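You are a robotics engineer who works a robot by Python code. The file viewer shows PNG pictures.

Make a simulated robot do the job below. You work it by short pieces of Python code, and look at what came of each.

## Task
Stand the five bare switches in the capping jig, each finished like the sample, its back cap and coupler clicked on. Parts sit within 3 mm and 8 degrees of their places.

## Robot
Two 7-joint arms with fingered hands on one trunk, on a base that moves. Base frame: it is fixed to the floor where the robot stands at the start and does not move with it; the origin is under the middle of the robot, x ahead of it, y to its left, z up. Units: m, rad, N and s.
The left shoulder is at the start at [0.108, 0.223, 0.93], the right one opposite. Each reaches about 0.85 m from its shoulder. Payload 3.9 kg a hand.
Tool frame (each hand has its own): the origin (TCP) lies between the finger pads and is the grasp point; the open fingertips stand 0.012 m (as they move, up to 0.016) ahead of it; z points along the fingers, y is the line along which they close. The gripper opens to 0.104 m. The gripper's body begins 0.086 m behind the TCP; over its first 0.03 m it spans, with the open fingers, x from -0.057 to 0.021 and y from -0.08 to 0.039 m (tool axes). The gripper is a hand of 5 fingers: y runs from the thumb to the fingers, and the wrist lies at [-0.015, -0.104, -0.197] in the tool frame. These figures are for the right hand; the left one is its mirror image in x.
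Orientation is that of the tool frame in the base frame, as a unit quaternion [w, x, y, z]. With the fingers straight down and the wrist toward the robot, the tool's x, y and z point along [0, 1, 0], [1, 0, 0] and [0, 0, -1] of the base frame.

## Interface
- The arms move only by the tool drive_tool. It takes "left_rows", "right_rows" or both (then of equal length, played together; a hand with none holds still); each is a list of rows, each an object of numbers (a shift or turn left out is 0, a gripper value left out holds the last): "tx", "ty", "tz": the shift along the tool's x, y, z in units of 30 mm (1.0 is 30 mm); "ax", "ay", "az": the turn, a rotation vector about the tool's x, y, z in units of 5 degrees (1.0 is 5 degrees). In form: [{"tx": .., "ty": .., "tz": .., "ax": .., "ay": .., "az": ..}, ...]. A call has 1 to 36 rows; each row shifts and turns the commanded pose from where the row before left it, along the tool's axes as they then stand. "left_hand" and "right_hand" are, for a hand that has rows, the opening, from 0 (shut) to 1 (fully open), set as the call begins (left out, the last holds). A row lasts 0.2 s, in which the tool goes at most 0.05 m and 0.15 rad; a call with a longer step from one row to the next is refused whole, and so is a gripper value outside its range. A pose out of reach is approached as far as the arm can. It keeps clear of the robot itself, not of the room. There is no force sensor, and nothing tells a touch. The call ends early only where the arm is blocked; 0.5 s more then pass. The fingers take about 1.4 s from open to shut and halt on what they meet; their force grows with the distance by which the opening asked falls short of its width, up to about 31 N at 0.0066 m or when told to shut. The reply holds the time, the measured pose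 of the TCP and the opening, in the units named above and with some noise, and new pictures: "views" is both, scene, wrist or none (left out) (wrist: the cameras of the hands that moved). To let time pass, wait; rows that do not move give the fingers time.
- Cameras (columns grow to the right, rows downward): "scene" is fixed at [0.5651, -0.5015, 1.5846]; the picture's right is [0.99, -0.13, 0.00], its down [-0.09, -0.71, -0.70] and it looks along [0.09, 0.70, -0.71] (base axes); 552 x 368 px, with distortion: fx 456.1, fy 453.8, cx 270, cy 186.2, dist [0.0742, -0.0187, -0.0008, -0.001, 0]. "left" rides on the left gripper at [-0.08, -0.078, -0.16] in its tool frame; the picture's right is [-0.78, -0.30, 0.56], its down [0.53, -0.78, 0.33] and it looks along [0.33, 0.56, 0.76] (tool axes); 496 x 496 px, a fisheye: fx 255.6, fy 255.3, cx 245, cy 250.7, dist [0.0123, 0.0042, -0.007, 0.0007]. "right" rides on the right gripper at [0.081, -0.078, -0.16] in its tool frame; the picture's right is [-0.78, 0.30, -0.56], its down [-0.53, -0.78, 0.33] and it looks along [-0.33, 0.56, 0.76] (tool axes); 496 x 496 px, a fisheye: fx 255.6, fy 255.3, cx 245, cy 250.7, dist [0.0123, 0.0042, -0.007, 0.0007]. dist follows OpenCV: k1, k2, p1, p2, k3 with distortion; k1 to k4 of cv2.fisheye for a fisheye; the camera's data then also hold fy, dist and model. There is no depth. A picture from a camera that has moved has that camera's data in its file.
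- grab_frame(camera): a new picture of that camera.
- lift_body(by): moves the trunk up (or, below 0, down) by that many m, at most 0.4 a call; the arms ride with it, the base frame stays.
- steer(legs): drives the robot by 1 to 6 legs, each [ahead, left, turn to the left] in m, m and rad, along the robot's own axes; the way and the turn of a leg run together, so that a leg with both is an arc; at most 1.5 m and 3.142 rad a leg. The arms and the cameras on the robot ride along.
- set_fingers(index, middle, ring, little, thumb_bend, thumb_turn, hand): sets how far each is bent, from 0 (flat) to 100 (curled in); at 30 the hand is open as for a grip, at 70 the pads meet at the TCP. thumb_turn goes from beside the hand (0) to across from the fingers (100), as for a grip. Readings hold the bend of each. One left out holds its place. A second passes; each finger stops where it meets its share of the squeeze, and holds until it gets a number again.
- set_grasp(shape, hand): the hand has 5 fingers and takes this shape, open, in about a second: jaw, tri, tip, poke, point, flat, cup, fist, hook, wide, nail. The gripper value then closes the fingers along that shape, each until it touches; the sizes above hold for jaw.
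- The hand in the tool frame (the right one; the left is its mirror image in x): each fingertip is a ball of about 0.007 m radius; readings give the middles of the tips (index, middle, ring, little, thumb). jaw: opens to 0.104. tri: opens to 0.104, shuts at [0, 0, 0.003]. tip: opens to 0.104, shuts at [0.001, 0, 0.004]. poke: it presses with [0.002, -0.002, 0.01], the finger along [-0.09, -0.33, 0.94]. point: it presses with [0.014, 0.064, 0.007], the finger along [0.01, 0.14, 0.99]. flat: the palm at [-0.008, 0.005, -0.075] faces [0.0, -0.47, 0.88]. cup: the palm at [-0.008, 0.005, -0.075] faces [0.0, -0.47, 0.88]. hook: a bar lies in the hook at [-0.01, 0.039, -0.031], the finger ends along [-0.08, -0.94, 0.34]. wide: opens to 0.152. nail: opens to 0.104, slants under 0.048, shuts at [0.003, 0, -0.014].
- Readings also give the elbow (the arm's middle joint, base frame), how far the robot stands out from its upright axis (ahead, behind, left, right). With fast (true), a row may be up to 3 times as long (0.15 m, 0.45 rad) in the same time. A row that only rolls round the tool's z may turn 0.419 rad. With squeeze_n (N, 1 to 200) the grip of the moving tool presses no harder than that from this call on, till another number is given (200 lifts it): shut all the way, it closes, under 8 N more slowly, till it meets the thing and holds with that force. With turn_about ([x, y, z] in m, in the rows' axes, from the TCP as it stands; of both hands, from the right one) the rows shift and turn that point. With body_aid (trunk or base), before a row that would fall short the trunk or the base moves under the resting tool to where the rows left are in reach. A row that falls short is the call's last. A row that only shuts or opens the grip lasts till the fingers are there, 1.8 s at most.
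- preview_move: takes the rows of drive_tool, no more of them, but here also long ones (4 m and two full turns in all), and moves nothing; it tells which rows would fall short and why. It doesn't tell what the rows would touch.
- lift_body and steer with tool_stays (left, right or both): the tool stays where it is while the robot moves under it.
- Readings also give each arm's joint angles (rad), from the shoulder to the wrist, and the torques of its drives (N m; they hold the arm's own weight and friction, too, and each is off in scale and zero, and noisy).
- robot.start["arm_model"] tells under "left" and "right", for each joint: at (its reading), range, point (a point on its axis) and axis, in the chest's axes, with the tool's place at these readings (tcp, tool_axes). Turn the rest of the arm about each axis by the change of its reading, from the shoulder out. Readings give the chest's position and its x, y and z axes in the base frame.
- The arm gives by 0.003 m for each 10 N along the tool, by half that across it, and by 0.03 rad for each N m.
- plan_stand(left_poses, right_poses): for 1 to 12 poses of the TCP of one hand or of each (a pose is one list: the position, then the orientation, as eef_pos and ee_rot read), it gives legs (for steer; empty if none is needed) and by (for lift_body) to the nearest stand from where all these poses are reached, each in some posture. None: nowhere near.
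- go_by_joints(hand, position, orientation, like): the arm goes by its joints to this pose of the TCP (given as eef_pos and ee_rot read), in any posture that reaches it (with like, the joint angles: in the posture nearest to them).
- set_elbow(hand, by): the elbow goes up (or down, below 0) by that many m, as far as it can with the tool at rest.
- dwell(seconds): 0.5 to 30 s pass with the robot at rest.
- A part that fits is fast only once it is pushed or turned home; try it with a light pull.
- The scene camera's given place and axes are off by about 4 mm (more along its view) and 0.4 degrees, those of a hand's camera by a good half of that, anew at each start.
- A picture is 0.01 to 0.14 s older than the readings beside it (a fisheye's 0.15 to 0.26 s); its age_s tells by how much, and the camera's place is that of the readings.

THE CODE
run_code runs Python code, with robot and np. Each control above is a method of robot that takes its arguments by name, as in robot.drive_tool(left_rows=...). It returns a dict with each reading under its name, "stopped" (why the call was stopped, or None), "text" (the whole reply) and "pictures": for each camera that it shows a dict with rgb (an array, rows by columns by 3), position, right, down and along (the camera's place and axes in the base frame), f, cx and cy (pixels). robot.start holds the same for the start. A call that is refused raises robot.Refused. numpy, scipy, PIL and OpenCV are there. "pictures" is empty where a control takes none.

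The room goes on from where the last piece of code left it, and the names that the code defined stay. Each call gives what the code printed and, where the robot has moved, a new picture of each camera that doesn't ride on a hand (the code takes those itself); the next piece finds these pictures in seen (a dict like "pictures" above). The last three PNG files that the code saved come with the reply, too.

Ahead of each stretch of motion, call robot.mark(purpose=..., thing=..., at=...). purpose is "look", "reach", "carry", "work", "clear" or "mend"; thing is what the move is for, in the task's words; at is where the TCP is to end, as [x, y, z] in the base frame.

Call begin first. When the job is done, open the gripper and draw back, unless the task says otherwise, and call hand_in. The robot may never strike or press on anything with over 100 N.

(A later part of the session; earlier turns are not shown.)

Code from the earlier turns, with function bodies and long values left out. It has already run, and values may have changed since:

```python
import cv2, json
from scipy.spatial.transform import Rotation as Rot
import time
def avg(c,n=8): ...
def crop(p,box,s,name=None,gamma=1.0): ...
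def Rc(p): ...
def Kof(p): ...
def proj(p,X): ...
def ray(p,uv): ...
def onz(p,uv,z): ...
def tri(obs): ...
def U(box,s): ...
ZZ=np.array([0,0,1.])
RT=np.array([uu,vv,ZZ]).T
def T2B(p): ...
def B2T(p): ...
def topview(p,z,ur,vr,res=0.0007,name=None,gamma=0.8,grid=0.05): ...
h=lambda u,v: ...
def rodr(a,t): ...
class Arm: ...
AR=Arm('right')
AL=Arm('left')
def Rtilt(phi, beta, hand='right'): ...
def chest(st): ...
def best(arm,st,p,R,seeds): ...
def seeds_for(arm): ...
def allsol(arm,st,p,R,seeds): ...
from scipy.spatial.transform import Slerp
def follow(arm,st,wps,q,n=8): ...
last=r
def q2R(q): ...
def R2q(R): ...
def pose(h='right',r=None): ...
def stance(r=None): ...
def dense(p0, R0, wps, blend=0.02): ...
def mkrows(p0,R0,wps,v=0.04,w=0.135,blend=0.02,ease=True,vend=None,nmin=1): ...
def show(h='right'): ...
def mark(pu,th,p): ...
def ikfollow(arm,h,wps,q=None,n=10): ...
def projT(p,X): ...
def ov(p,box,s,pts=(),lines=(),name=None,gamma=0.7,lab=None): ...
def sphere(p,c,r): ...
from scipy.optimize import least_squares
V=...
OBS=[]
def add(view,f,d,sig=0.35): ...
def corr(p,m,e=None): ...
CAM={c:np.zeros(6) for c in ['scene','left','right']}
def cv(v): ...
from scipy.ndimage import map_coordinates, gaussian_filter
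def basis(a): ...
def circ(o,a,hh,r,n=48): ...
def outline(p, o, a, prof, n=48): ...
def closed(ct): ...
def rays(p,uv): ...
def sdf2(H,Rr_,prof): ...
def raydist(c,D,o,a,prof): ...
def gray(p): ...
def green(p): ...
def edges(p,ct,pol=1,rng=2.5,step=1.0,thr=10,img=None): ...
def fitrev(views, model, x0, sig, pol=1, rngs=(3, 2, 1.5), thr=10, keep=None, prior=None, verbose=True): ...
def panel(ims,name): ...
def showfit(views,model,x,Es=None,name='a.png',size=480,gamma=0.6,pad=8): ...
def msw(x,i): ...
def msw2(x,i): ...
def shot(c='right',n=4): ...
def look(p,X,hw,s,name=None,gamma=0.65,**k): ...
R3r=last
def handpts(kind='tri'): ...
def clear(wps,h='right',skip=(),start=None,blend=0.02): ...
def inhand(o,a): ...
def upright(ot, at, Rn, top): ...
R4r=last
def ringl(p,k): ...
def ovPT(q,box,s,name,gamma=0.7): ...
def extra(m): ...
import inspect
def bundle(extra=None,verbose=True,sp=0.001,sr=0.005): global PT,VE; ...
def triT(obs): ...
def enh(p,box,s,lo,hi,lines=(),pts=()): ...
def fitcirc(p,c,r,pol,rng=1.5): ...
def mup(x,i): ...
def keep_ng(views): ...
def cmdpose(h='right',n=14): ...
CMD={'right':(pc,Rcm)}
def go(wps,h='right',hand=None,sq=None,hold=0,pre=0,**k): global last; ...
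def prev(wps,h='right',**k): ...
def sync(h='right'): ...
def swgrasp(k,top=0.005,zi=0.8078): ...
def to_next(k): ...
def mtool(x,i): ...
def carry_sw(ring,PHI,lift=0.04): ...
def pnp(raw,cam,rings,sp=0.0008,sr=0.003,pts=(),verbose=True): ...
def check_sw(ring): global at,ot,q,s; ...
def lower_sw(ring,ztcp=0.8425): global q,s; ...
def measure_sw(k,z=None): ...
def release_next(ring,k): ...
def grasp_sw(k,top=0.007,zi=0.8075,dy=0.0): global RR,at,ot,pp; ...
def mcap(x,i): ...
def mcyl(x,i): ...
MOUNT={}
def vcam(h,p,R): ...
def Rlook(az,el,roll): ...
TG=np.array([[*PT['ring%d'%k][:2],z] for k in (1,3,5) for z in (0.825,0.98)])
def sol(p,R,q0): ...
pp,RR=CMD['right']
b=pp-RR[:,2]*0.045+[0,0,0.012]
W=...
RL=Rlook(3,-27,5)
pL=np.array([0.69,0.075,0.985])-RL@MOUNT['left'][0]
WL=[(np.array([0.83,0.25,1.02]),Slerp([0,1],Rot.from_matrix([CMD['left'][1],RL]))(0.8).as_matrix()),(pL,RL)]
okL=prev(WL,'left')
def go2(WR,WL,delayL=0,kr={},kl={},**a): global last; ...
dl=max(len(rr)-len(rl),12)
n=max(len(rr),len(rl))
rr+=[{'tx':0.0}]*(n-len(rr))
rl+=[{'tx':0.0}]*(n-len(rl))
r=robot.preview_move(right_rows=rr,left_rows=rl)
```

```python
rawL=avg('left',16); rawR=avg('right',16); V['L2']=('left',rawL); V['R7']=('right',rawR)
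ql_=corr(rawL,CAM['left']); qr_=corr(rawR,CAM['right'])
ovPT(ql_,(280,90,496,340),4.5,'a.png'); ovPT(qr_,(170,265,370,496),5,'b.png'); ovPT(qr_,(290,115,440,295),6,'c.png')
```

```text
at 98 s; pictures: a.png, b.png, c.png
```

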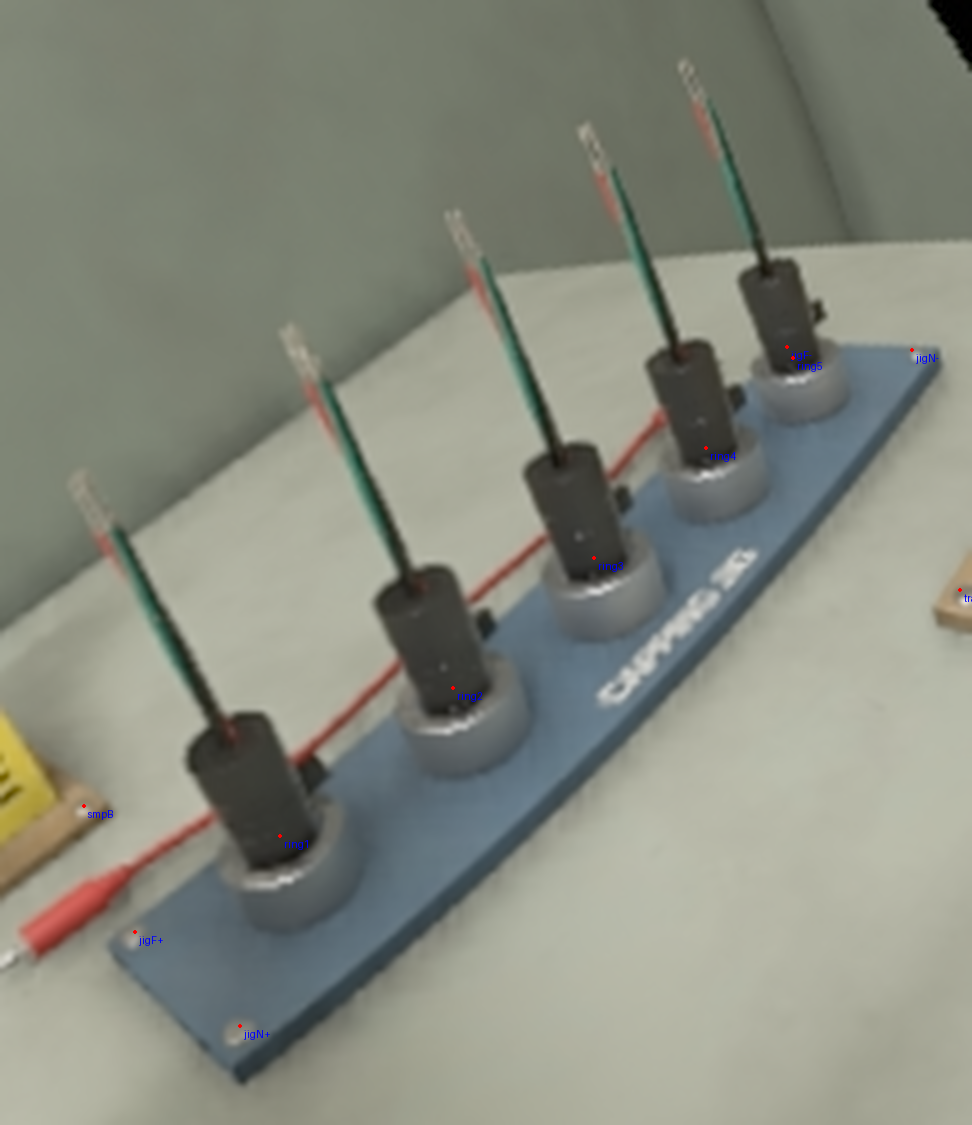

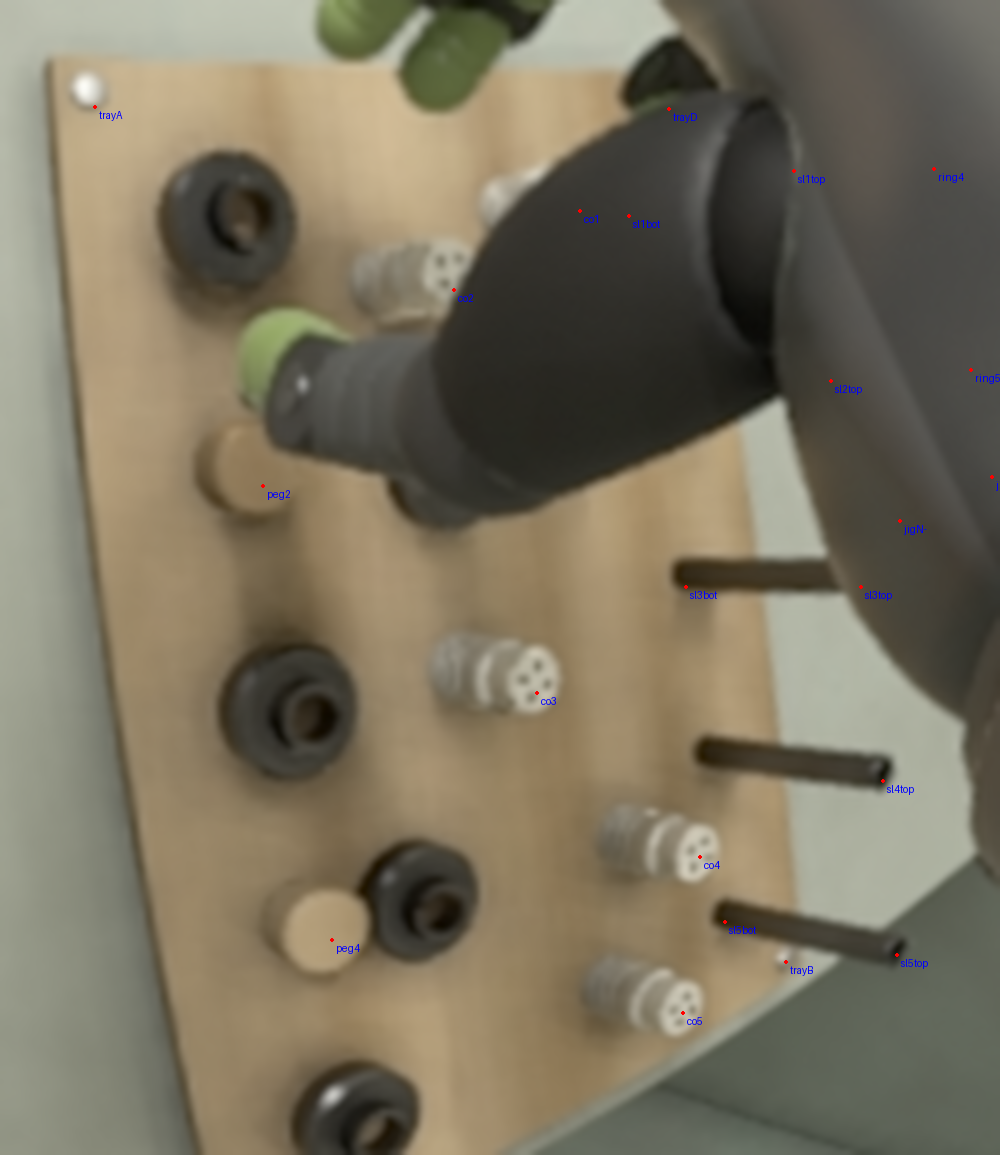

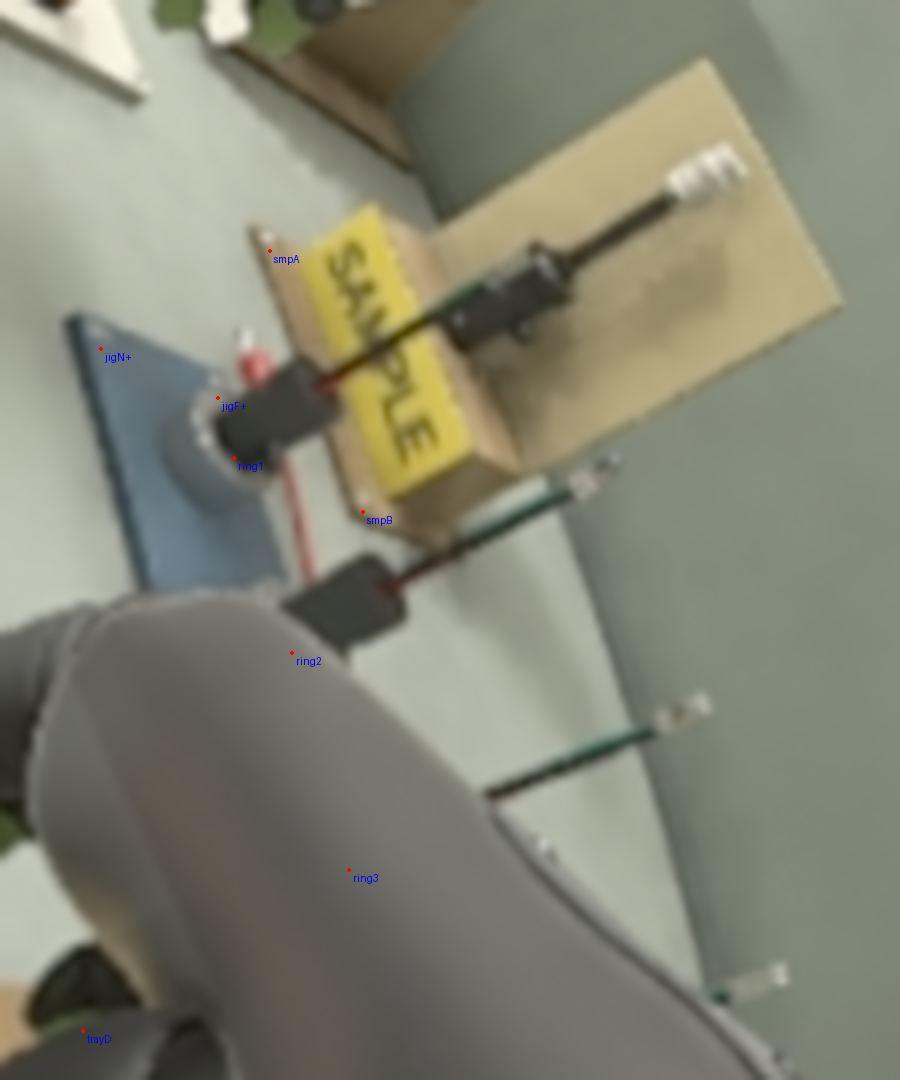

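```python
add('L2',U((280,90),4.5),{'jigF+':(133,938),'jigN+':(238,1033),'jigN-':(915,354),'smpB':(83,812),'trayD':(965,598)},0.3)
add('R7',U((170,265),5),{'trayA':(88,90),'co2':(448,269),'co3':(534,680),'co4':(697,851),'co5':(681,1007),'peg4':(326,931),'sl4top':(881,772),'sl5top':(895,950),'sl5bot':(723,912),'sl3bot':(683,574),'trayB':(783,957)},0.3)
add('R7',U((290,115),6),{'jigN+':(98,332),'smpA':(268,237),'smpB':(363,499)},0.4)
bundle(extra,False,0.002,0.005)
print({k:PT[k] for k in ['ring1','ring5','trayA','trayB','sl1top']})
def tcpmap(q,h='right'):
    # tool pose in the map, from a camera placed on the map
    p,R=np.zeros(3),np.eye(3); v=vcam(h,p,R); pc_=B2T(v['position']); Rc0=RT.T@Rc(v)
    Rm=RT.T@Rc(q)@Rc0.T; return B2T(q['position'])-Rm@pc_,Rm
pm,Rm=tcpmap(cv('R7')); pp,RR=pose(); print('map-reading',(pm-pp)*1000,np.degrees(Rot.from_matrix(Rm@RR.T).as_rotvec()))
PCAP=[(0,0.0129),(0.0055,0.0129),(0.0072,0.0112),(0.0073,0.006),(0.012,0.006)]
def mcap2(x,i): return x[:3],ZZ,PCAP
CAP={}
for k,g,vn in [(1,(0.6762,-0.1937,0.81),['R7','R4','R6','R2','S']),(2,(0.7212,-0.2474,0.8055),['R4','R6','R2','S']),(3,(0.6755,-0.286,0.81),['R7','R4','R6','R2','S']),(4,(0.6995,-0.336,0.8055),['R7','R4','S']),(5,(0.674,-0.379,0.81),['R7','R4','R6','S'])]:
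    vs=[cv(v) for v in vn]; x,Es=fitrev(vs,mcap2,g,[.002,.002,.002],thr=15,rngs=(2.5,1.5)); CAP[k]=x
    if k==1: showfit(vs,mcap2,x,None,'a.png',size=260,pad=5,gamma=0.45)
sN=corr(avg('scene',8),CAM['scene']); SWU={}
for k in range(1,6):
    vs=[cv('L2'),sN]; kp=lambda i,E,X,Hh:Hh>-0.026
    x,Es=fitrev(vs,mup,[*PT['ring%d'%k][:2],0.8525,0,0],[.002,.002,.002,.01,.01],thr=15,rngs=(2.5,1.5),keep=kp); SWU[k]=x; print((x[:3]-PT['ring%d'%k])*1000)
showfit(vs,mup,x,Es,'b.png',size=300)
```

```text
scene [ 0.6 -1.1  3.8  2.5  3.1  3. ] +- [2.5 2.4 3.3 2.2 2.5 2.7]
left [ 1.3  1.5 -1.6  1.8 -2.6 -2.4] +- [1.9 1.8 1.7 3.5 3.5 3.2]
right [-1.9 -5.  -3.7  1.8  0.3  1. ] +- [0.8 0.8 1.4 2.1 2.2 2.5]
rms 0.4838495291002761 cost 49.05351230095353
S [ 0. -0.  0.  0.  0.  0.]
L0 [ 0.2  1.2 -1.1  1.3 -2.6 -1. ]
R0 [ 0.1  0.9  0.4 -2.2  2.7 -1.6]
R1 [ 0.5  0.4  0.9  0.7 -0.2  1.1]
R2 [-0.1 -0.1 -0.7 -1.2 -0.1 -0.8]
R3 [ 0.1 -1.  -0.6 -0.7  2.8  3.4]
R4 [ 0.4 -1.8 -3.1  3.5 -2.   0.4]
R6 [ 1.6  2.1 -0.1 -0.2  1.5 -1. ]
L2 [ 0.4 -0.6  0.4  0.5 -0.  -1.3]
R7 [ 0.6  2.1  1.  -3.4  0.9 -0.7]
{'ring1': array([ 0.9089, -0.007 ,  0.8227]), 'ring5': array([ 0.907 , -0.2561,  0.8227]), 'trayA': array([ 0.6538, -0.1663,  0.8054]), 'trayB': array([ 0.8082, -0.4045,  0.8054]), 'sl1top': array([ 0.7883, -0.1942,  0.8574])}
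map-reading [ 0.1765  0.2906 -1.6773] [-0.1317 -0.0423 -0.1049]
fit [ 0.676  -0.193   0.8109] sd [0.06 0.05 0.07] n [63, 55, 51, 69, 42] med 0.21
fit [ 0.7209 -0.2469  0.8059] sd [0.07 0.09 0.09] n [71, 47, 67, 43] med 0.13
fit [ 0.6752 -0.2856  0.8106] sd [0.06 0.09 0.09] n [55, 53, 43, 55, 41] med 0.24
fit [ 0.6991 -0.3359  0.8062] sd [0.07 0.07 0.1 ] n [73, 52, 47] med 0.16
fit [ 0.6743 -0.378   0.8111] sd [0.08 0.1  0.11] n [57, 50, 36, 46] med 0.23
fit [ 0.9089 -0.0073  0.8549  0.0013  0.0013] sd [0.2  0.1  0.16 5.73 6.29] n [58, 30] med 0.09
[-0.0269 -0.2419 32.2649]
fit [ 0.9083 -0.0702  0.8548  0.0006 -0.0017] sd [0.21 0.14 0.16 6.5  6.67] n [56, 28] med 0.12
[-0.1056 -0.8549 32.0764]
fit [ 0.9086 -0.132   0.8548  0.0053  0.0009] sd [0.17 0.15 0.15 7.22 6.88] n [53, 31] med 0.11
[ 0.6503 -0.4487 32.1189]
fit [ 0.9076 -0.195   0.8549  0.0036  0.0029] sd [0.15 0.16 0.17 7.67 7.89] n [51, 32] med 0.1
[ 0.1525 -1.125  32.2767]
fit [ 0.9075 -0.2567  0.8549  0.0009  0.0037] sd [0.15 0.17 0.18 7.45 8.28] n [47, 32] med 0.11
[ 0.4666 -0.6393 32.2505]
at 98 s; pictures: a.png, b.png
```

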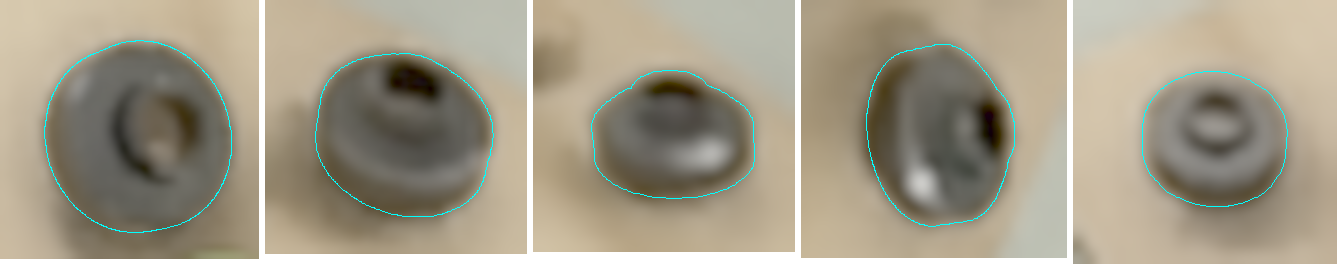

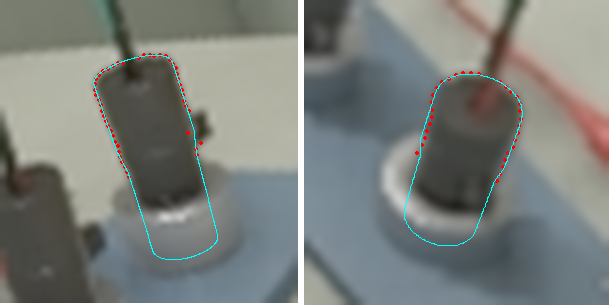

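```python
OFF=pm-pp; pp,RR=pose(); R150=Rtilt(150,0)
pg=np.r_[CAP[1][:2],0.8185]-R150[:,1]*0.0005-OFF
mark('reach','back cap',pg)
go([(pg,R150)],v=0.016,vend=0.006)
raw=avg('right',5); qr_=corr(raw,CAM['right'],VE['R7']); s=shot('scene',4); pp,RR=pose(); tips=[pp+OFF+RR@np.array(t) for t in last['right_fingertips']]
panel([look(qr_,pg,55,6,lines=[closed(outline(qr_,CAP[1],ZZ,PCAP))]+[sphere(qr_,tips[i],0.007) for i in (0,1,4)]),look(s,pg,30,10)],'a.png')
```

```text
right t 98.8 stopped None p [ 0.6758 -0.1933  0.8208] w 0.04 q [1.368, 1.436, -2.0, 1.749, -0.951, 0.552, 1.88]
   rows 5 err mm [0.2 0.4 0.6] deg [ 0.1  -0.05  0.04]
at 99 s; pictures: scene, a.png
```

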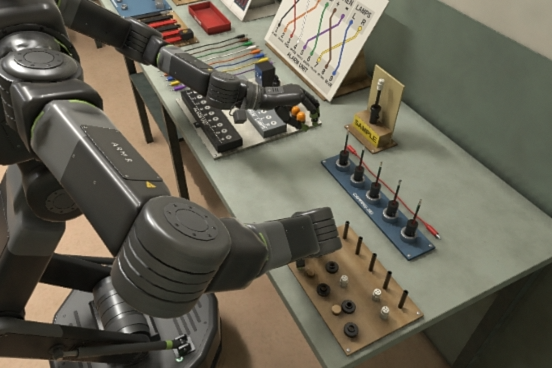

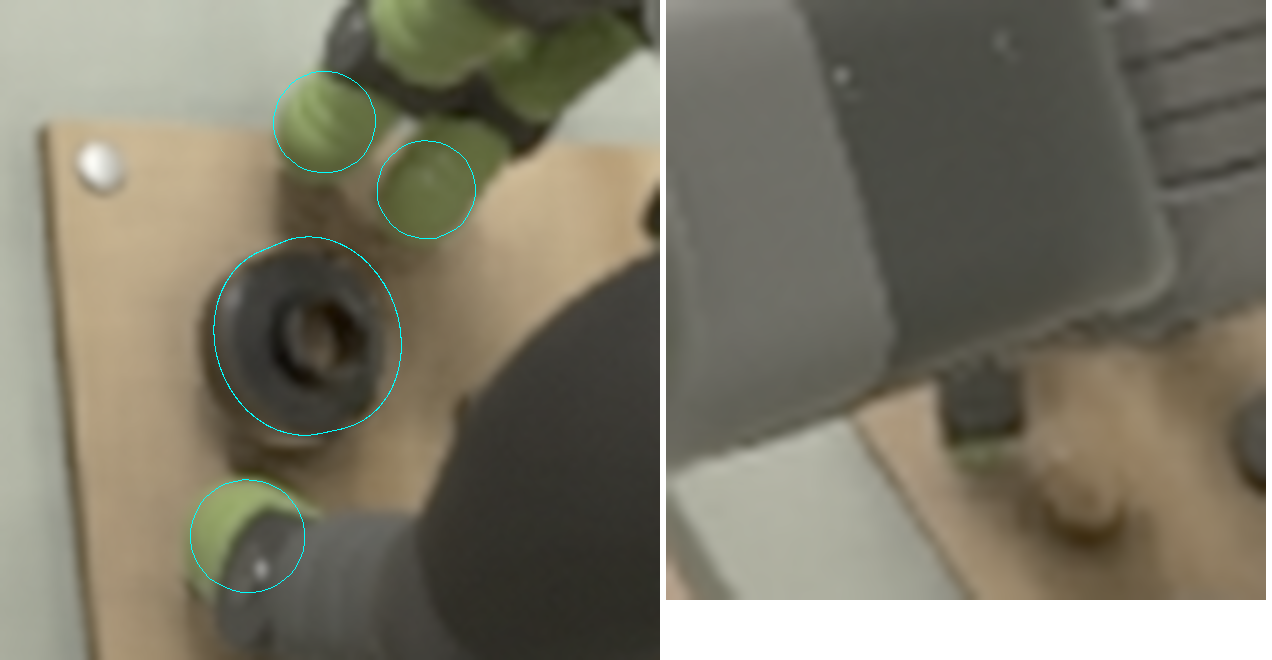

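```python
MASK={}
for h_,pl in (('right',np.array([(425,660),(440,560),(460,490),(520,450),(610,418),(675,418),(865,605),(992,630),(992,992),(790,992),(718,835),(655,710),(540,752),(432,725)])/2),('left',np.array([(0,590),(60,562),(120,570),(300,400),(355,395),(480,460),(535,550),(545,640),(470,700),(345,675),(330,800),(250,860),(170,992),(0,992)])/2)):
    M=np.zeros((496,496),np.uint8); cv2.fillPoly(M,[pl.astype(np.int32)],1); yy,xx=np.mgrid[:496,:496]; M[np.hypot(xx-245,yy-250.7)>283]=1; M[:3]=M[-3:]=1; M[:,:3]=M[:,-3:]=1; MASK[h_]=M
def chan(p,k):
    if 'c_'+k not in p:
        a=p['rgb'].astype(np.float32); t=a.sum(2)+30
        p['c_'+k]={'g':a.mean(2),'wood':(a[...,0]-a[...,1])/t*600,'blue':(a[...,2]-a[...,0])/t*400}[k]
    return p['c_'+k]
def measure(p,cam,uv,N,ch,pol,rg,thr):
    H_,W_=p['rgb'].shape[:2]; ok=(uv[:,0]>4)&(uv[:,1]>4)&(uv[:,0]<W_-5)&(uv[:,1]<H_-5)
    if cam in MASK:
        iu=np.clip(np.round(uv).astype(int),0,495); ok&=MASK[cam][iu[:,1],iu[:,0]]==0
    o=np.arange(-rg-0.6,rg+0.61,0.1); Q=uv[:,None]+N[:,None]*o[None,:,None]
    key='s_'+ch
    if key not in p:
        from scipy.ndimage import spline_filter; p[key]=spline_filter(chan(p,ch),3,mode='nearest')
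    I=map_coordinates(p[key],[Q[...,1],Q[...,0]],order=3,mode='nearest',prefilter=False); G=(I[:,10:]-I[:,:-10])*pol; oo=o[5:-5]; j=G.argmax(1)
    ok&=(G.max(1)>thr)&(j>0)&(j<len(oo)-1)
    return uv+N*oo[j][:,None],ok
def boxpts(b,zt,sel):
    # b: u,v,yaw,hu,hv,ztop ; sel: array of (a,b,top?) in unit box coords
    c_,s_=np.cos(b[2]),np.sin(b[2]); x=sel[:,0]*b[3]; y=sel[:,1]*b[4]
    return np.c_[b[0]+c_*x-s_*y,b[1]+s_*x+c_*y,np.where(sel[:,2]>0,b[5],zt)]
def items(q,cam,MP,objs,rg):
    # -> list of (fun(MP)->3D points, measured uv, normal, weight)
    out=[]; cp=B2T(q['position'])
    def push(name,f,N,ch,pol,thr,w,step):
        uv=projT(q,f(MP)); E,ok=measure(q,cam,uv,N,ch,pol,rg,thr)
        if ok.sum()>3: out.append((name,f,ok,E[ok],N[ok],w))
    for name in objs:
        if name in ('tray','jig'):
            b=MP[name]; sel=[];nn=[]
            for ax,sg in ((0,1),(0,-1),(1,1),(1,-1)):
                vis=(cp[ax]-b[ax])*sg>b[3+ax]; t=np.linspace(-0.94,0.94,int(b[4-ax]*2/0.006))
                s_=np.zeros((len(t),3)); s_[:,ax]=sg; s_[:,1-ax]=t; s_[:,2]=0 if vis else 1; sel.append(s_); d=np.zeros((len(t),3)); d[:,1-ax]=1; nn.append(d)
            sel=np.vstack(sel); X=boxpts(b,MP['zt'][0],sel); uv=projT(q,X); T=projT(q,X+np.vstack(nn)*0.001)-uv; T/=np.linalg.norm(T,axis=1)[:,None]; N=np.c_[T[:,1],-T[:,0]]
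            inn=projT(q,boxpts(b,MP['zt'][0],sel*[0.97,0.97,1]))-uv; N*=-np.sign((N*inn).sum(1))[:,None]
            push(name,lambda M,name=name,sel=sel:boxpts(M[name],M['zt'][0],sel),N,'wood' if name=='tray' else 'blue',-1,9,1/0.6,1)
        elif name.startswith('ring'):
            k=int(name[4])-3; t=np.linspace(0,2*np.pi,41)[:-1]; e=np.c_[np.cos(t),np.sin(t),0*t]
            f=lambda M,k=k,e=e:np.array([M['rings'][0]+k*M['rings'][3]*np.sin(M['jig'][2]),M['rings'][1]-k*M['rings'][3]*np.cos(M['jig'][2]),M['rings'][2]])+e*M['rings'][4]
            X=f(MP); uv=projT(q,X); T=np.roll(uv,-1,0)-np.roll(uv,1,0); T/=np.linalg.norm(T,axis=1)[:,None]; N=np.c_[T[:,1],-T[:,0]]; N*=np.sign((N*(uv-uv.mean(0))).sum(1))[:,None]
            far=(e@(cp-X.mean(0)))<0.02
            if far.sum()>3: push(name,lambda M,f=f,far=far:f(M)[far],N[far],'g',-1,16,1/0.4,1)
        else:
            kind=name[:-1]; pr={'sl':[(0,0.004),(0.052,0.004)],'cap':PCAP,'sw':[(-0.02,0.0106),(-0.018,0.0109),(0,0.0109)]}[kind]; o=MP[name]
            c0=projT(q,o)[0]
            if c0.min()<-40 or c0.max()>560: continue
            ct=closed(outline(q,o,ZZ,pr)); s=np.r_[0,np.cumsum(np.linalg.norm(np.diff(ct,axis=0),axis=1))]; t=np.arange(0,s[-1],2.0)
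            g=lambda t:np.c_[np.interp(t%s[-1],s,ct[:,0]),np.interp(t%s[-1],s,ct[:,1])]
            uv=g(t); T=g(t+0.8)-g(t-0.8); T/=np.linalg.norm(T,axis=1)[:,None]; N=np.c_[T[:,1],-T[:,0]]; N*=np.sign((N*(uv-uv.mean(0))).sum())
            c_,D=rays(q,uv); _,tt=raydist(c_,D,o,ZZ,pr); X=c_+D*tt[:,None]-o; kp=X[:,2]>(-0.017 if kind=='sw' else -1)
            if kp.sum()>3: push(name,lambda M,name=name,X=X[kp]:M[name]+X,N[kp],'g',1,16,1/0.35,1)
    return out
def resid(q,its,MP):
    return np.concatenate([((projT(q,f(MP)[ok])-E)*N).sum(1)*w for n_,f,ok,E,N,w in its]) if its else np.zeros(0)
MP={'tray':np.array([0.7313,-0.2857,-0.005,0.0865,0.1265,0.8052]),'jig':np.array([0.908,-0.1315,-0.007,0.0355,0.171,0.8068]),'zt':np.array([0.801]),'rings':np.array([*PT['ring3'],0.0623,0.0171])}
for k in range(1,6):
    MP['sl%d'%k]=np.r_[PT['sl%dtop'%k][:2],0.8056]; MP['cap%d'%k]=CAP[k].copy(); MP['sw%d'%k]=SWU[k][:3].copy()
RG=['ring%d'%k for k in range(1,6)]; SL=['sl%d'%k for k in range(1,6)]; CP=['cap%d'%k for k in range(1,6)]; SWN=['sw%d'%k for k in range(1,6)]
V['S2']=('scene',avg('scene',8)); V['R8']=('right',avg('right',8)); VE['S2']=np.zeros(6); VE['R8']=VE['R7'].copy()
VO={'S':['tray','jig']+RG+SL+CP,'S2':['jig']+SWN,'R2':['tray','jig','ring3','ring4','ring5','sl1','cap1','cap2','cap3'],'R3':['tray','jig','sl1','cap3'],'R4':['tray','jig','ring2','ring3','ring4','sl4','sl5']+CP,'R6':['tray','jig','sl1','cap1','cap2','cap3','cap5'],'R7':['tray','jig','sl3','sl4','sl5','cap1','cap3','cap4','cap5','sw1','sw2'],'R8':['tray','jig','sl3','sl4','sl5','cap1','cap3','cap4','cap5'],'L2':['jig']+SWN,'L0':['tray','jig']+RG+CP}
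def showits(q,its,name,box=(0,0,496,496),s=2.2):
    ov(q,box,s,pts=np.vstack([i[3] for i in its]),name=name)
q=cv('R8'); its=items(q,'right',MP,VO['R8'],4); showits(q,its,'a.png'); q=cv('L2'); its=items(q,'left',MP,VO['L2'],4); showits(q,its,'b.png',(280,90,496,340),4)
```

```text
at 99 s; pictures: a.png, b.png
```

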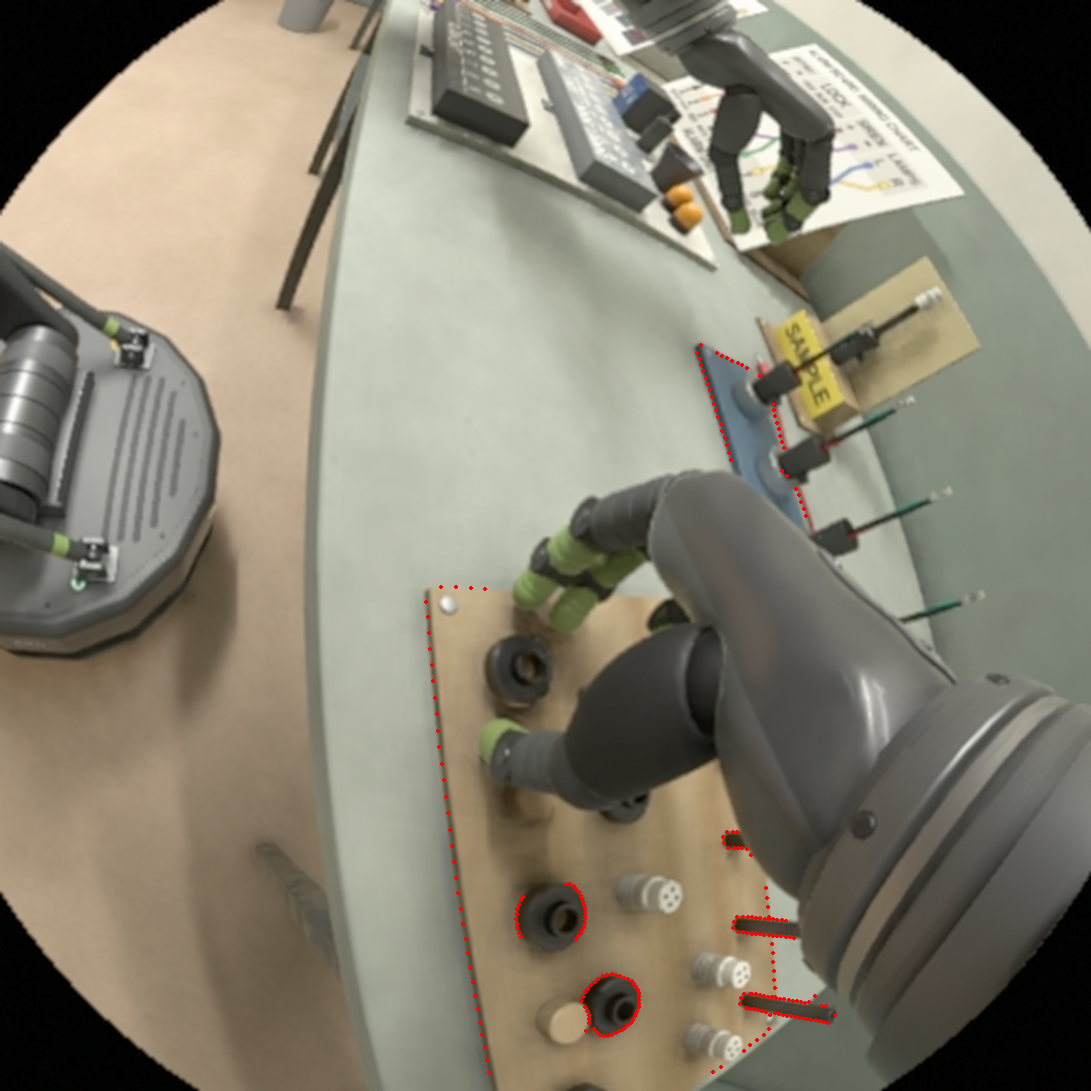

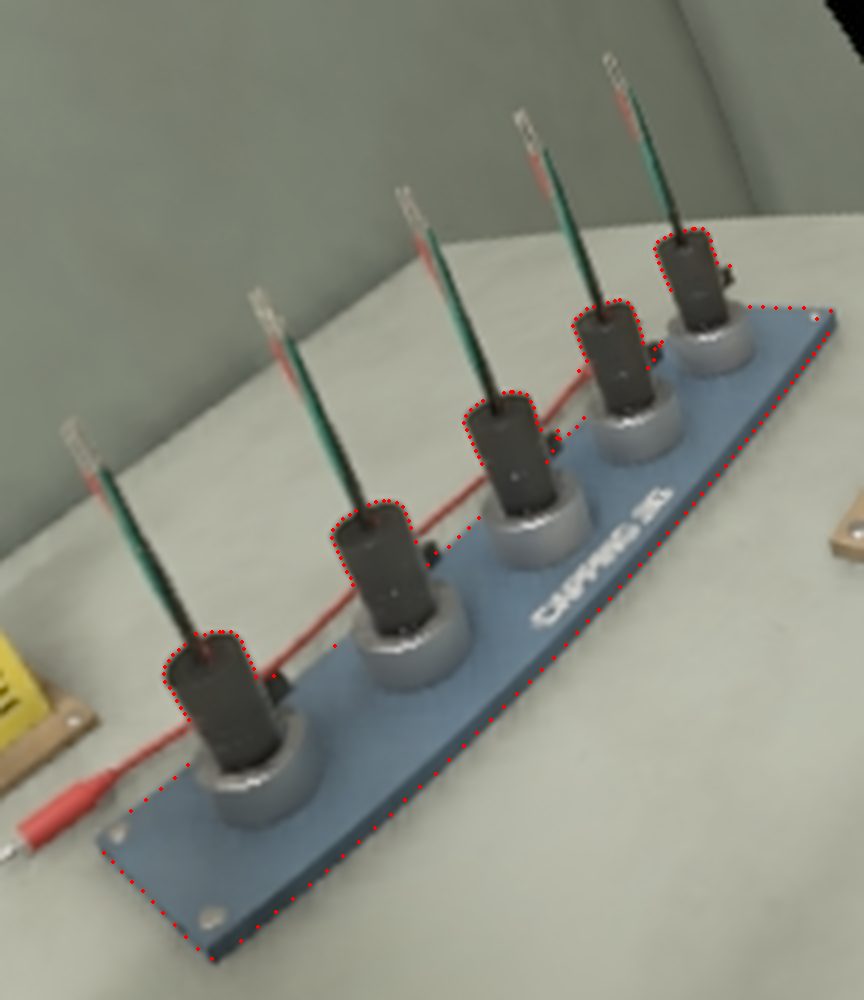

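```python
def bundle2(rgs=(3,1.5),sp=0.002,sr=0.005):
    global PT,VE,MP
    names=sorted(set(o[0] for o in OBS)); views=list(V); cams=['scene','left','right']; mk=list(MP); ms=np.cumsum([0]+[len(MP[k]) for k in mk])
    by={v:[o for o in OBS if o[1]==v] for v in views}; I={v:[names.index(o[0]) for o in by[v]] for v in views}
    UV={v:np.array([o[2] for o in by[v]]) for v in views}; SG={v:np.array([o[3] for o in by[v]])[:,None] for v in views}
    nv=len(views)
    def unpack(x):
        m=x[:18].reshape(3,6); e=x[18:18+6*nv].reshape(-1,6); r=x[18+6*nv:]; M={k:r[ms[i]:ms[i+1]] for i,k in enumerate(mk)}; return m,e,M,r[ms[-1]:].reshape(-1,3)
    x=np.r_[np.concatenate([CAM[c] for c in cams]),np.concatenate([VE[v] for v in views]),np.concatenate([MP[k] for k in mk]),np.concatenate([PT[n] for n in names])]; xi=x.copy()
    for rg in rgs:
        m,e,M,X=unpack(x)
        IT={v:items(corr(V[v][1],m[cams.index(V[v][0])],e[i]),V[v][0],M,VO.get(v,[]),rg) for i,v in enumerate(views)}
        def res(x):
            m,e,M,X=unpack(x); out=[]
            for i,v in enumerate(views):
                q=corr(V[v][1],m[cams.index(V[v][0])],e[i])
                if by[v]: out.append(((projT(q,X[I[v]])-UV[v])/SG[v]).ravel())
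                out.append(resid(q,IT[v],M)*0.6)
            out.append((m/np.array([[.004,.004,.008,.007,.007,.007],[.003]*3+[.005]*3,[.003]*3+[.005]*3])).ravel())
            out.append((e/np.array([[1e-5]*6 if V[v][0]=='scene' else [sp]*3+[sr]*3 for v in views])).ravel())
            out.append((x-xi)[18+6*nv:]/0.01)
            out.append(np.diff([M['sl%d'%k][2] for k in range(1,6)])/0.0001); out.append(np.diff([M['sw%d'%k][2] for k in range(1,6)])/0.0002)
            out.append(extra(m)); return np.concatenate(out)
        for it in range(4):
            r=res(x); J=np.array([(res(x+1e-5*d)-r)/1e-5 for d in np.eye(len(x))]).T if it%2==0 else J
            w=1/np.sqrt(1+(r/1.5)**2); x=x-np.linalg.lstsq(J*w[:,None],r*w,rcond=None)[0]
        r=res(x); print('med',np.median(np.abs(r)),len(r))
    m,e,MP,X=unpack(x); VE=dict(zip(views,e)); PT=dict(zip(names,X))
    for i,c in enumerate(cams): CAM[c]=m[i]; print(c,(m[i]*1000).round(1))
    for v in views: print(v,(VE[v]*1000).round(1),np.median(np.abs(resid(cv(v),IT[v],MP))).round(2) if IT[v] else '')
t0=time.time(); bundle2(); print(time.time()-t0)
for k in MP: print(k,MP[k])
pm,Rm=tcpmap(cv('R8')); pp,RR=pose(); print('map-reading',(pm-pp)*1000,np.degrees(Rot.from_matrix(Rm@RR.T).as_rotvec()),'cap in tool',Rm.T@(MP['cap1']-pm))
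```

```text
med 0.19135421077183026 3859
med 0.18193472725813037 3824
scene [ 0.8 -1.2  5.9  2.5  2.5  3.1]
left [ 1.   1.5 -1.3  0.9 -1.5 -2.7]
right [-1.1 -5.4 -3.6  0.2 -0.9 -0. ]
S [ 0. -0. -0.  0.  0. -0.] 0.25
L0 [ 0.2  1.4 -1.1  1.3 -2.2 -1.6] 0.32
R0 [ 0.2  0.7  0.7 -1.3  1.8 -1.5] 
R1 [ 0.3  0.4  1.4  1.4 -0.8  1.5] 
R2 [-0.6 -0.2 -0.7 -2.5  1.4 -4.2] 0.32
R3 [ 0.4 -0.8 -0.5 -2.6  0.9  0.9] 0.35
R4 [ 0.9 -2.1 -2.9  1.8 -1.7  1.4] 0.33
R6 [ 1.   2.1 -0.3 -0.4  3.9 -1. ] 0.33
L2 [ 0.3 -0.6  0.4 -0.4  0.6 -0.8] 0.23
R7 [-0.   2.7  1.5 -0.3  0.3  0.1] 0.33
S2 [-0.  0.  0. -0. -0.  0.] 0.2
R8 [ 2.2  0.8 -1.6 -0.6 -0.8  1.5] 0.38
18.46200203895569
tray [ 0.731  -0.2857 -0.0071  0.0851  0.1258  0.805 ]
jig [ 0.9075 -0.1316 -0.0065  0.0345  0.1698  0.8066]
zt [0.8015]
rings [ 0.907  -0.1313  0.8233  0.0622  0.0168]
sl1 [ 0.7879 -0.1938  0.8056]
cap1 [ 0.6757 -0.1928  0.8108]
sw1 [ 0.9083 -0.0068  0.8548]
sl2 [ 0.7876 -0.2398  0.8056]
cap2 [ 0.7207 -0.2462  0.806 ]
sw2 [ 0.9075 -0.0694  0.8547]
sl3 [ 0.7874 -0.286   0.8055]
cap3 [ 0.6751 -0.2849  0.8106]
sw3 [ 0.908  -0.1313  0.8546]
sl4 [ 0.7868 -0.3321  0.8055]
cap4 [ 0.699  -0.3351  0.806 ]
sw4 [ 0.9072 -0.1942  0.8546]
sl5 [ 0.7864 -0.3783  0.8055]
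cap5 [ 0.6744 -0.3772  0.8108]
sw5 [ 0.907  -0.2558  0.8546]
map-reading [ 0.6985  1.6184 -0.0368] [ 0.0274  0.1084 -0.071 ] cap in tool [ 0.0002 -0.0014  0.01  ]
at 99 s; pictures: none, as the robot has not moved
```

```python
print(MOUNT['right'],MOUNT['left'])
for nm_,raw,r_ in [('R8',V['R8'][1],last),('R3',V['R3'][1],R3r),('R4',V['R4'][1],R4r)]:
    R_=q2R(r_['right_ee_rot']); print(nm_,R_.T@(raw['position']-np.array(r_['right_eef_pos'])),np.degrees(Rot.from_matrix(MOUNT['right'][1].T@R_.T@Rc(raw)).as_rotvec()),raw['age_s'])
R_=q2R(last['left_ee_rot']); raw=avg('left',1); print(R_.T@(raw['position']-np.array(last['left_eef_pos'])),raw['position']-V['L2'][1]['position'])
print(B2T(V['R7'][1]['position']),B2T(V['R8'][1]['position']),B2T(cv('R7')['position']),B2T(cv('R8')['position']))
print(last['chest position'])
```

```text
(array([ 0.0796, -0.0798, -0.1608]), array([[-0.7764, -0.5344, -0.3341],
       [ 0.2955, -0.7769,  0.556 ],
       [-0.5567,  0.3329,  0.7611]])) (array([-0.0787, -0.0773, -0.1596]), array([[-0.7754,  0.5361,  0.3338],
       [-0.2977, -0.7765,  0.5554],
       [ 0.5569,  0.3312,  0.7617]]))
R8 [ 0.0811 -0.077  -0.1588] [ 0.002  -0.0276  0.0171] 0.211
R3 [ 0.0793 -0.0775 -0.1593] [-0.1154 -0.1118 -0.0692] 0.222
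R4 [ 0.0794 -0.0788 -0.16  ] [-0.0066  0.0405 -0.0775] 0.211
[-0.0809 -0.079  -0.1601] [ 0.0001 -0.0001 -0.    ]
[ 0.5657 -0.221   1.0205] [ 0.5669 -0.2198  0.9795] [ 0.5634 -0.219   1.0225] [ 0.5645 -0.2173  0.9856]
[0.2197, 0.2697, 1.2204]
at 99 s; pictures: none, as the robot has not moved
```

```python
last=robot.dwell(seconds=0.5); pp,RR=pose(); print((pp-CMD['right'][0])*1000,np.degrees(Rot.from_matrix(RR@CMD['right'][1].T).as_rotvec()))
MOUNT['right']=(np.array([0.081,-0.078,-0.16]),MOUNT['right'][1]); MOUNT['left']=(np.array([-0.08,-0.078,-0.16]),MOUNT['left'][1])
def place(raw,h,p,R):
    q={k:v for k,v in raw.items()}; q['position']=T2B(p+R@MOUNT[h][0]); q['right'],q['down'],q['along']=(RT@R@MOUNT[h][1]).T; return q
V['R9']=('right',place(avg('right',10),'right',(pp+CMD['right'][0])/2,RR)); VE['R9']=np.zeros(6); VO['R9']=VO['R8']
V['R7']=('right',place(V['R7'][1],'right',np.array([0.676,-0.194,0.8602]),Rtilt(150,0)))
V['L2']=('left',place(avg('left',12),'left',(pose('left')[0]+CMD['left'][0])/2,pose('left')[1]))
V['R0']=('right',place(V['R0'][1],'right',*pose('right',robot.start))); V['L0']=('left',place(V['L0'][1],'left',*pose('left',robot.start)))
V['R1']=('right',place(V['R1'][1],'right',np.array([0.6905,0.1363,1.3301]),np.array([[-0.0095,0.9999,-0.0033],[1,0.0095,-0.0023],[-0.0023,-0.0033,-1]])))
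V.pop('R8')
q=V['R9'][1]; tp=np.array(last['right_fingertips']); print(tp)
v0=place(q,'right',np.zeros(3),np.eye(3)); v1=corr(v0,CAM['right'])
ov(v1,(210,245,290,355),9,lines=[sphere(v1,tp[i],0.007) for i in (0,1,4)],name='a.png')
```

```text
[0.2997 0.2836 0.9227] [ 0.2078 -0.0968 -0.0776]
[[ 0.0095  0.0284  0.004 ]
 [-0.0092  0.0284  0.0043]
 [-0.0248 -0.0066 -0.0549]
 [-0.0357 -0.0089 -0.062 ]
 [ 0.0005 -0.0293  0.0021]]
at 99 s; pictures: scene, a.png
```

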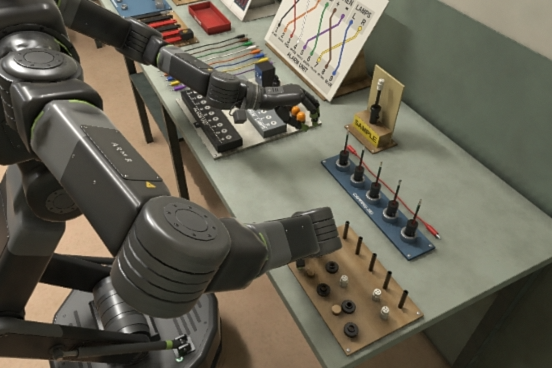

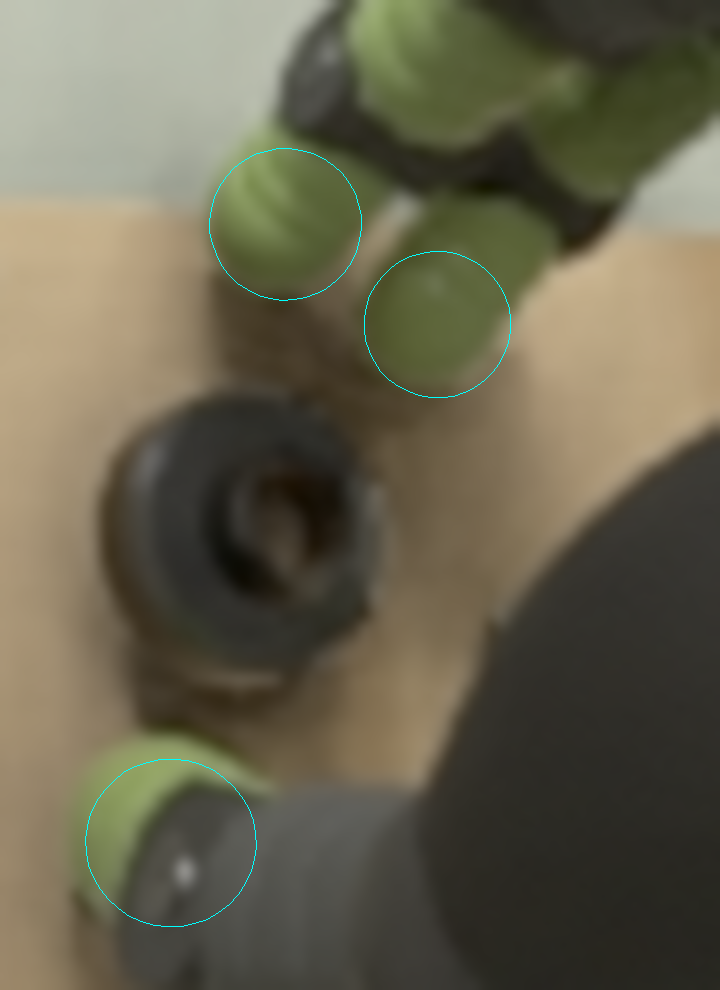

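```python
ut=U((210,245),9); V0=v0
TIP2=[(tp[0],ut(279,214)),(tp[1],ut(431,313))]
def extra(m): return np.concatenate([(projT(corr(V0,m[2]),X)[0]-uv)/1.0 for X,uv in TIP2])
SETT={'R0','L0','R1','R7','R9','L2'}
src=inspect.getsource(bundle2) if False else None
def prior_e(views): return np.array([[1e-5]*6 if V[v][0]=='scene' else ([0.0006]*3+[0.0025]*3 if v in SETT else [0.003]*3+[0.006]*3) for v in views])
def bundle2(rgs=(3,1.5)):
    global PT,VE,MP
    names=sorted(set(o[0] for o in OBS)); views=list(V); cams=['scene','left','right']; mk=list(MP); ms=np.cumsum([0]+[len(MP[k]) for k in mk])
    by={v:[o for o in OBS if o[1]==v] for v in views}; I={v:[names.index(o[0]) for o in by[v]] for v in views}
    UV={v:np.array([o[2] for o in by[v]]) for v in views}; SG={v:np.array([o[3] for o in by[v]])[:,None] for v in views}
    nv=len(views); PE=prior_e(views)
    def unpack(x):
        m=x[:18].reshape(3,6); e=x[18:18+6*nv].reshape(-1,6); r=x[18+6*nv:]; M={k:r[ms[i]:ms[i+1]] for i,k in enumerate(mk)}; return m,e,M,r[ms[-1]:].reshape(-1,3)
    x=np.r_[np.concatenate([CAM[c] for c in cams]),np.concatenate([VE[v] for v in views]),np.concatenate([MP[k] for k in mk]),np.concatenate([PT[n] for n in names])]; xi=x.copy()
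    for rg in rgs:
        m,e,M,X=unpack(x)
        IT={v:items(corr(V[v][1],m[cams.index(V[v][0])],e[i]),V[v][0],M,VO.get(v,[]),rg) for i,v in enumerate(views)}
        def res(x):
            m,e,M,X=unpack(x); out=[]
            for i,v in enumerate(views):
                q=corr(V[v][1],m[cams.index(V[v][0])],e[i])
                if by[v]: out.append(((projT(q,X[I[v]])-UV[v])/SG[v]).ravel())
                out.append(resid(q,IT[v],M)*0.6)
            out.append((m/np.array([[.004,.004,.008,.007,.007,.007],[.003]*3+[.005]*3,[.003]*3+[.005]*3])).ravel())
            out.append((e/PE).ravel()); out.append((x-xi)[18+6*nv:]/0.01)
            out.append(np.diff([M['sl%d'%k][2] for k in range(1,6)])/0.0001); out.append(np.diff([M['sw%d'%k][2] for k in range(1,6)])/0.0002)
            out.append(extra(m)); return np.concatenate(out)
        for it in range(4):
            r=res(x); J=np.array([(res(x+1e-5*d)-r)/1e-5 for d in np.eye(len(x))]).T if it%2==0 else J
            w=1/np.sqrt(1+(r/1.5)**2); x=x-np.linalg.lstsq(J*w[:,None],r*w,rcond=None)[0]
        r=res(x); print('med',np.median(np.abs(r)),len(r))
    m,e,MP,X=unpack(x); VE=dict(zip(views,e)); PT=dict(zip(names,X))
    for i,c in enumerate(cams): CAM[c]=m[i]; print(c,(m[i]*1000).round(1))
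    for v in views: print(v,(VE[v]*1000).round(1),np.median(np.abs(resid(cv(v),IT[v],MP))).round(2) if IT[v] else '')
VE['R7']*=0; VE['R9']=np.array([0.0005,0.001,0,0,0,0])
bundle2((4,2.5,1.5))
for k in MP: print(k,MP[k])
pm,Rm=tcpmap(cv('R9')); pp,RR=pose(); print('map-reading',(pm-pp)*1000,np.degrees(Rot.from_matrix(Rm@RR.T).as_rotvec()),'cap in tool',Rm.T@(MP['cap1']-pm))
```

```text
med 0.1896560246629628 3877
med 0.18702344279143066 3861
med 0.18106509569455573 3818
scene [ 1.9 -1.   7.1  2.5  1.6  2.3]
left [ 0.9  1.9 -1.   0.7 -2.  -4.5]
right [-0.6 -3.9 -2.   0.9 -0.2 -1.5]
S [ 0. -0. -0.  0.  0. -0.] 0.27
L0 [-0.2  0.4 -0.1 -0.3 -2.4 -0.3] 0.3
R0 [ 0.1  0.2  0.  -1.6  1.4 -0.5] 
R1 [ 0.  -0.   0.1  1.7 -0.7 -0.4] 
R2 [-1.4 -1.7 -2.3 -2.6  1.  -3.7] 0.3
R3 [-0.3 -2.2 -2.1 -2.5  0.2  1.6] 0.35
R4 [ 0.7 -3.1 -4.5  0.7 -3.1  2.1] 0.32
R6 [ 0.6  1.  -1.8 -1.4  3.  -0.6] 0.32
L2 [ 0.2 -0.3  0.1  0.5  1.4 -0.6] 0.29
R7 [-0.9  1.  -0.4  0.5  0.5  3.2] 0.33
S2 [-0.  0.  0. -0. -0.  0.] 0.2
R9 [ 0.4 -0.6  0.4  0.1 -1.4 -1.6] 0.31
tray [ 0.7314 -0.2855 -0.0061  0.085   0.1256  0.8048]
jig [ 0.9076 -0.1314 -0.0053  0.0344  0.1695  0.8063]
zt [0.8013]
rings [ 0.9071 -0.1309  0.8231  0.0621  0.0168]
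sl1 [ 0.7882 -0.1935  0.8054]
cap1 [ 0.676  -0.1927  0.8106]
sw1 [ 0.908  -0.0067  0.8544]
sl2 [ 0.7879 -0.2395  0.8054]
cap2 [ 0.721  -0.246   0.8058]
sw2 [ 0.9073 -0.0692  0.8544]
sl3 [ 0.7878 -0.2857  0.8054]
cap3 [ 0.6756 -0.2848  0.8104]
sw3 [ 0.908  -0.1312  0.8544]
sl4 [ 0.7872 -0.3318  0.8053]
cap4 [ 0.6995 -0.3349  0.8058]
sw4 [ 0.9072 -0.194   0.8544]
sl5 [ 0.7869 -0.3779  0.8053]
cap5 [ 0.675  -0.377   0.8106]
sw5 [ 0.907  -0.2556  0.8544]
map-reading [ 0.203   0.5151 -0.4999] [-0.0551  0.0479  0.0992] cap in tool [0.0002 0.0002 0.01  ]
at 99 s; pictures: none, as the robot has not moved
```

```python
def shot(h='right',n=6,objs=None,verbose=True):
    raw=avg(h,n)
    if h=='scene': return corr(raw,CAM[h])
    pp,RR=pose(h); raw=place(raw,h,pp,RR); e=np.zeros(6); sg=np.array([0.0008]*3+[0.003]*3)
    if objs:
        for rg in (3.5,1.5):
            its=items(corr(raw,CAM[h],e),h,MP,objs,rg)
            s_=least_squares(lambda y:np.r_[y,0.6*resid(corr(raw,CAM[h],y*sg),its,MP)],e/sg,loss='cauchy',f_scale=1.5); e=s_.x*sg
        if verbose: print('pnp',h,(e*1000).round(1),'n',len(s_.fun),'med',np.median(np.abs(s_.fun)).round(2))
    return corr(raw,CAM[h],e)
pc,Rc_=CMD['right']
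go([(pc-[0,0,0.0025],Rc_)],nmin=1); go([],hand=0.0,sq=15,hold=3); print(last['right_fingertips'])
q1=shot(objs=['tray','jig','sl3','sl4','sl5','cap3','cap4']); pm,Rm=tcpmap(q1); print('cap in tool',Rm.T@(MP['cap1']-pm))
look(q1,MP['cap1'],50,7,'a.png',lines=[closed(outline(q1,MP['cap1'],ZZ,PCAP))],gamma=0.55)
```

```text
right t 99.8 stopped None p [ 0.6762 -0.1941  0.8186] w 0.0399 q [1.361, 1.433, -2.0, 1.742, -0.942, 0.545, 1.869]
   rows 1 err mm [ 0.6 -0.4  0.9] deg [ 0.1  -0.05 -0.08]
right t 100.9 stopped None p [ 0.6758 -0.1941  0.8189] w 0.0173 q [1.363, 1.433, -2.0, 1.744, -0.946, 0.546, 1.871]
   rows 3 err mm [ 0.2 -0.3  1.2] deg [ 0.1  -0.05 -0.08]
[[0.0085, 0.0148, 0.0044], [-0.0098, 0.015, 0.0038], [-0.0248, -0.0066, -0.0549], [-0.0357, -0.0089, -0.062], [0.0007, -0.021, 0.0037]]
pnp right [-0.1 -0.   0.4  0.4 -2.3 -0.7] n 233 med 0.2
cap in tool [0.0001 0.0011 0.0077]
at 101 s; pictures: scene, a.png
```

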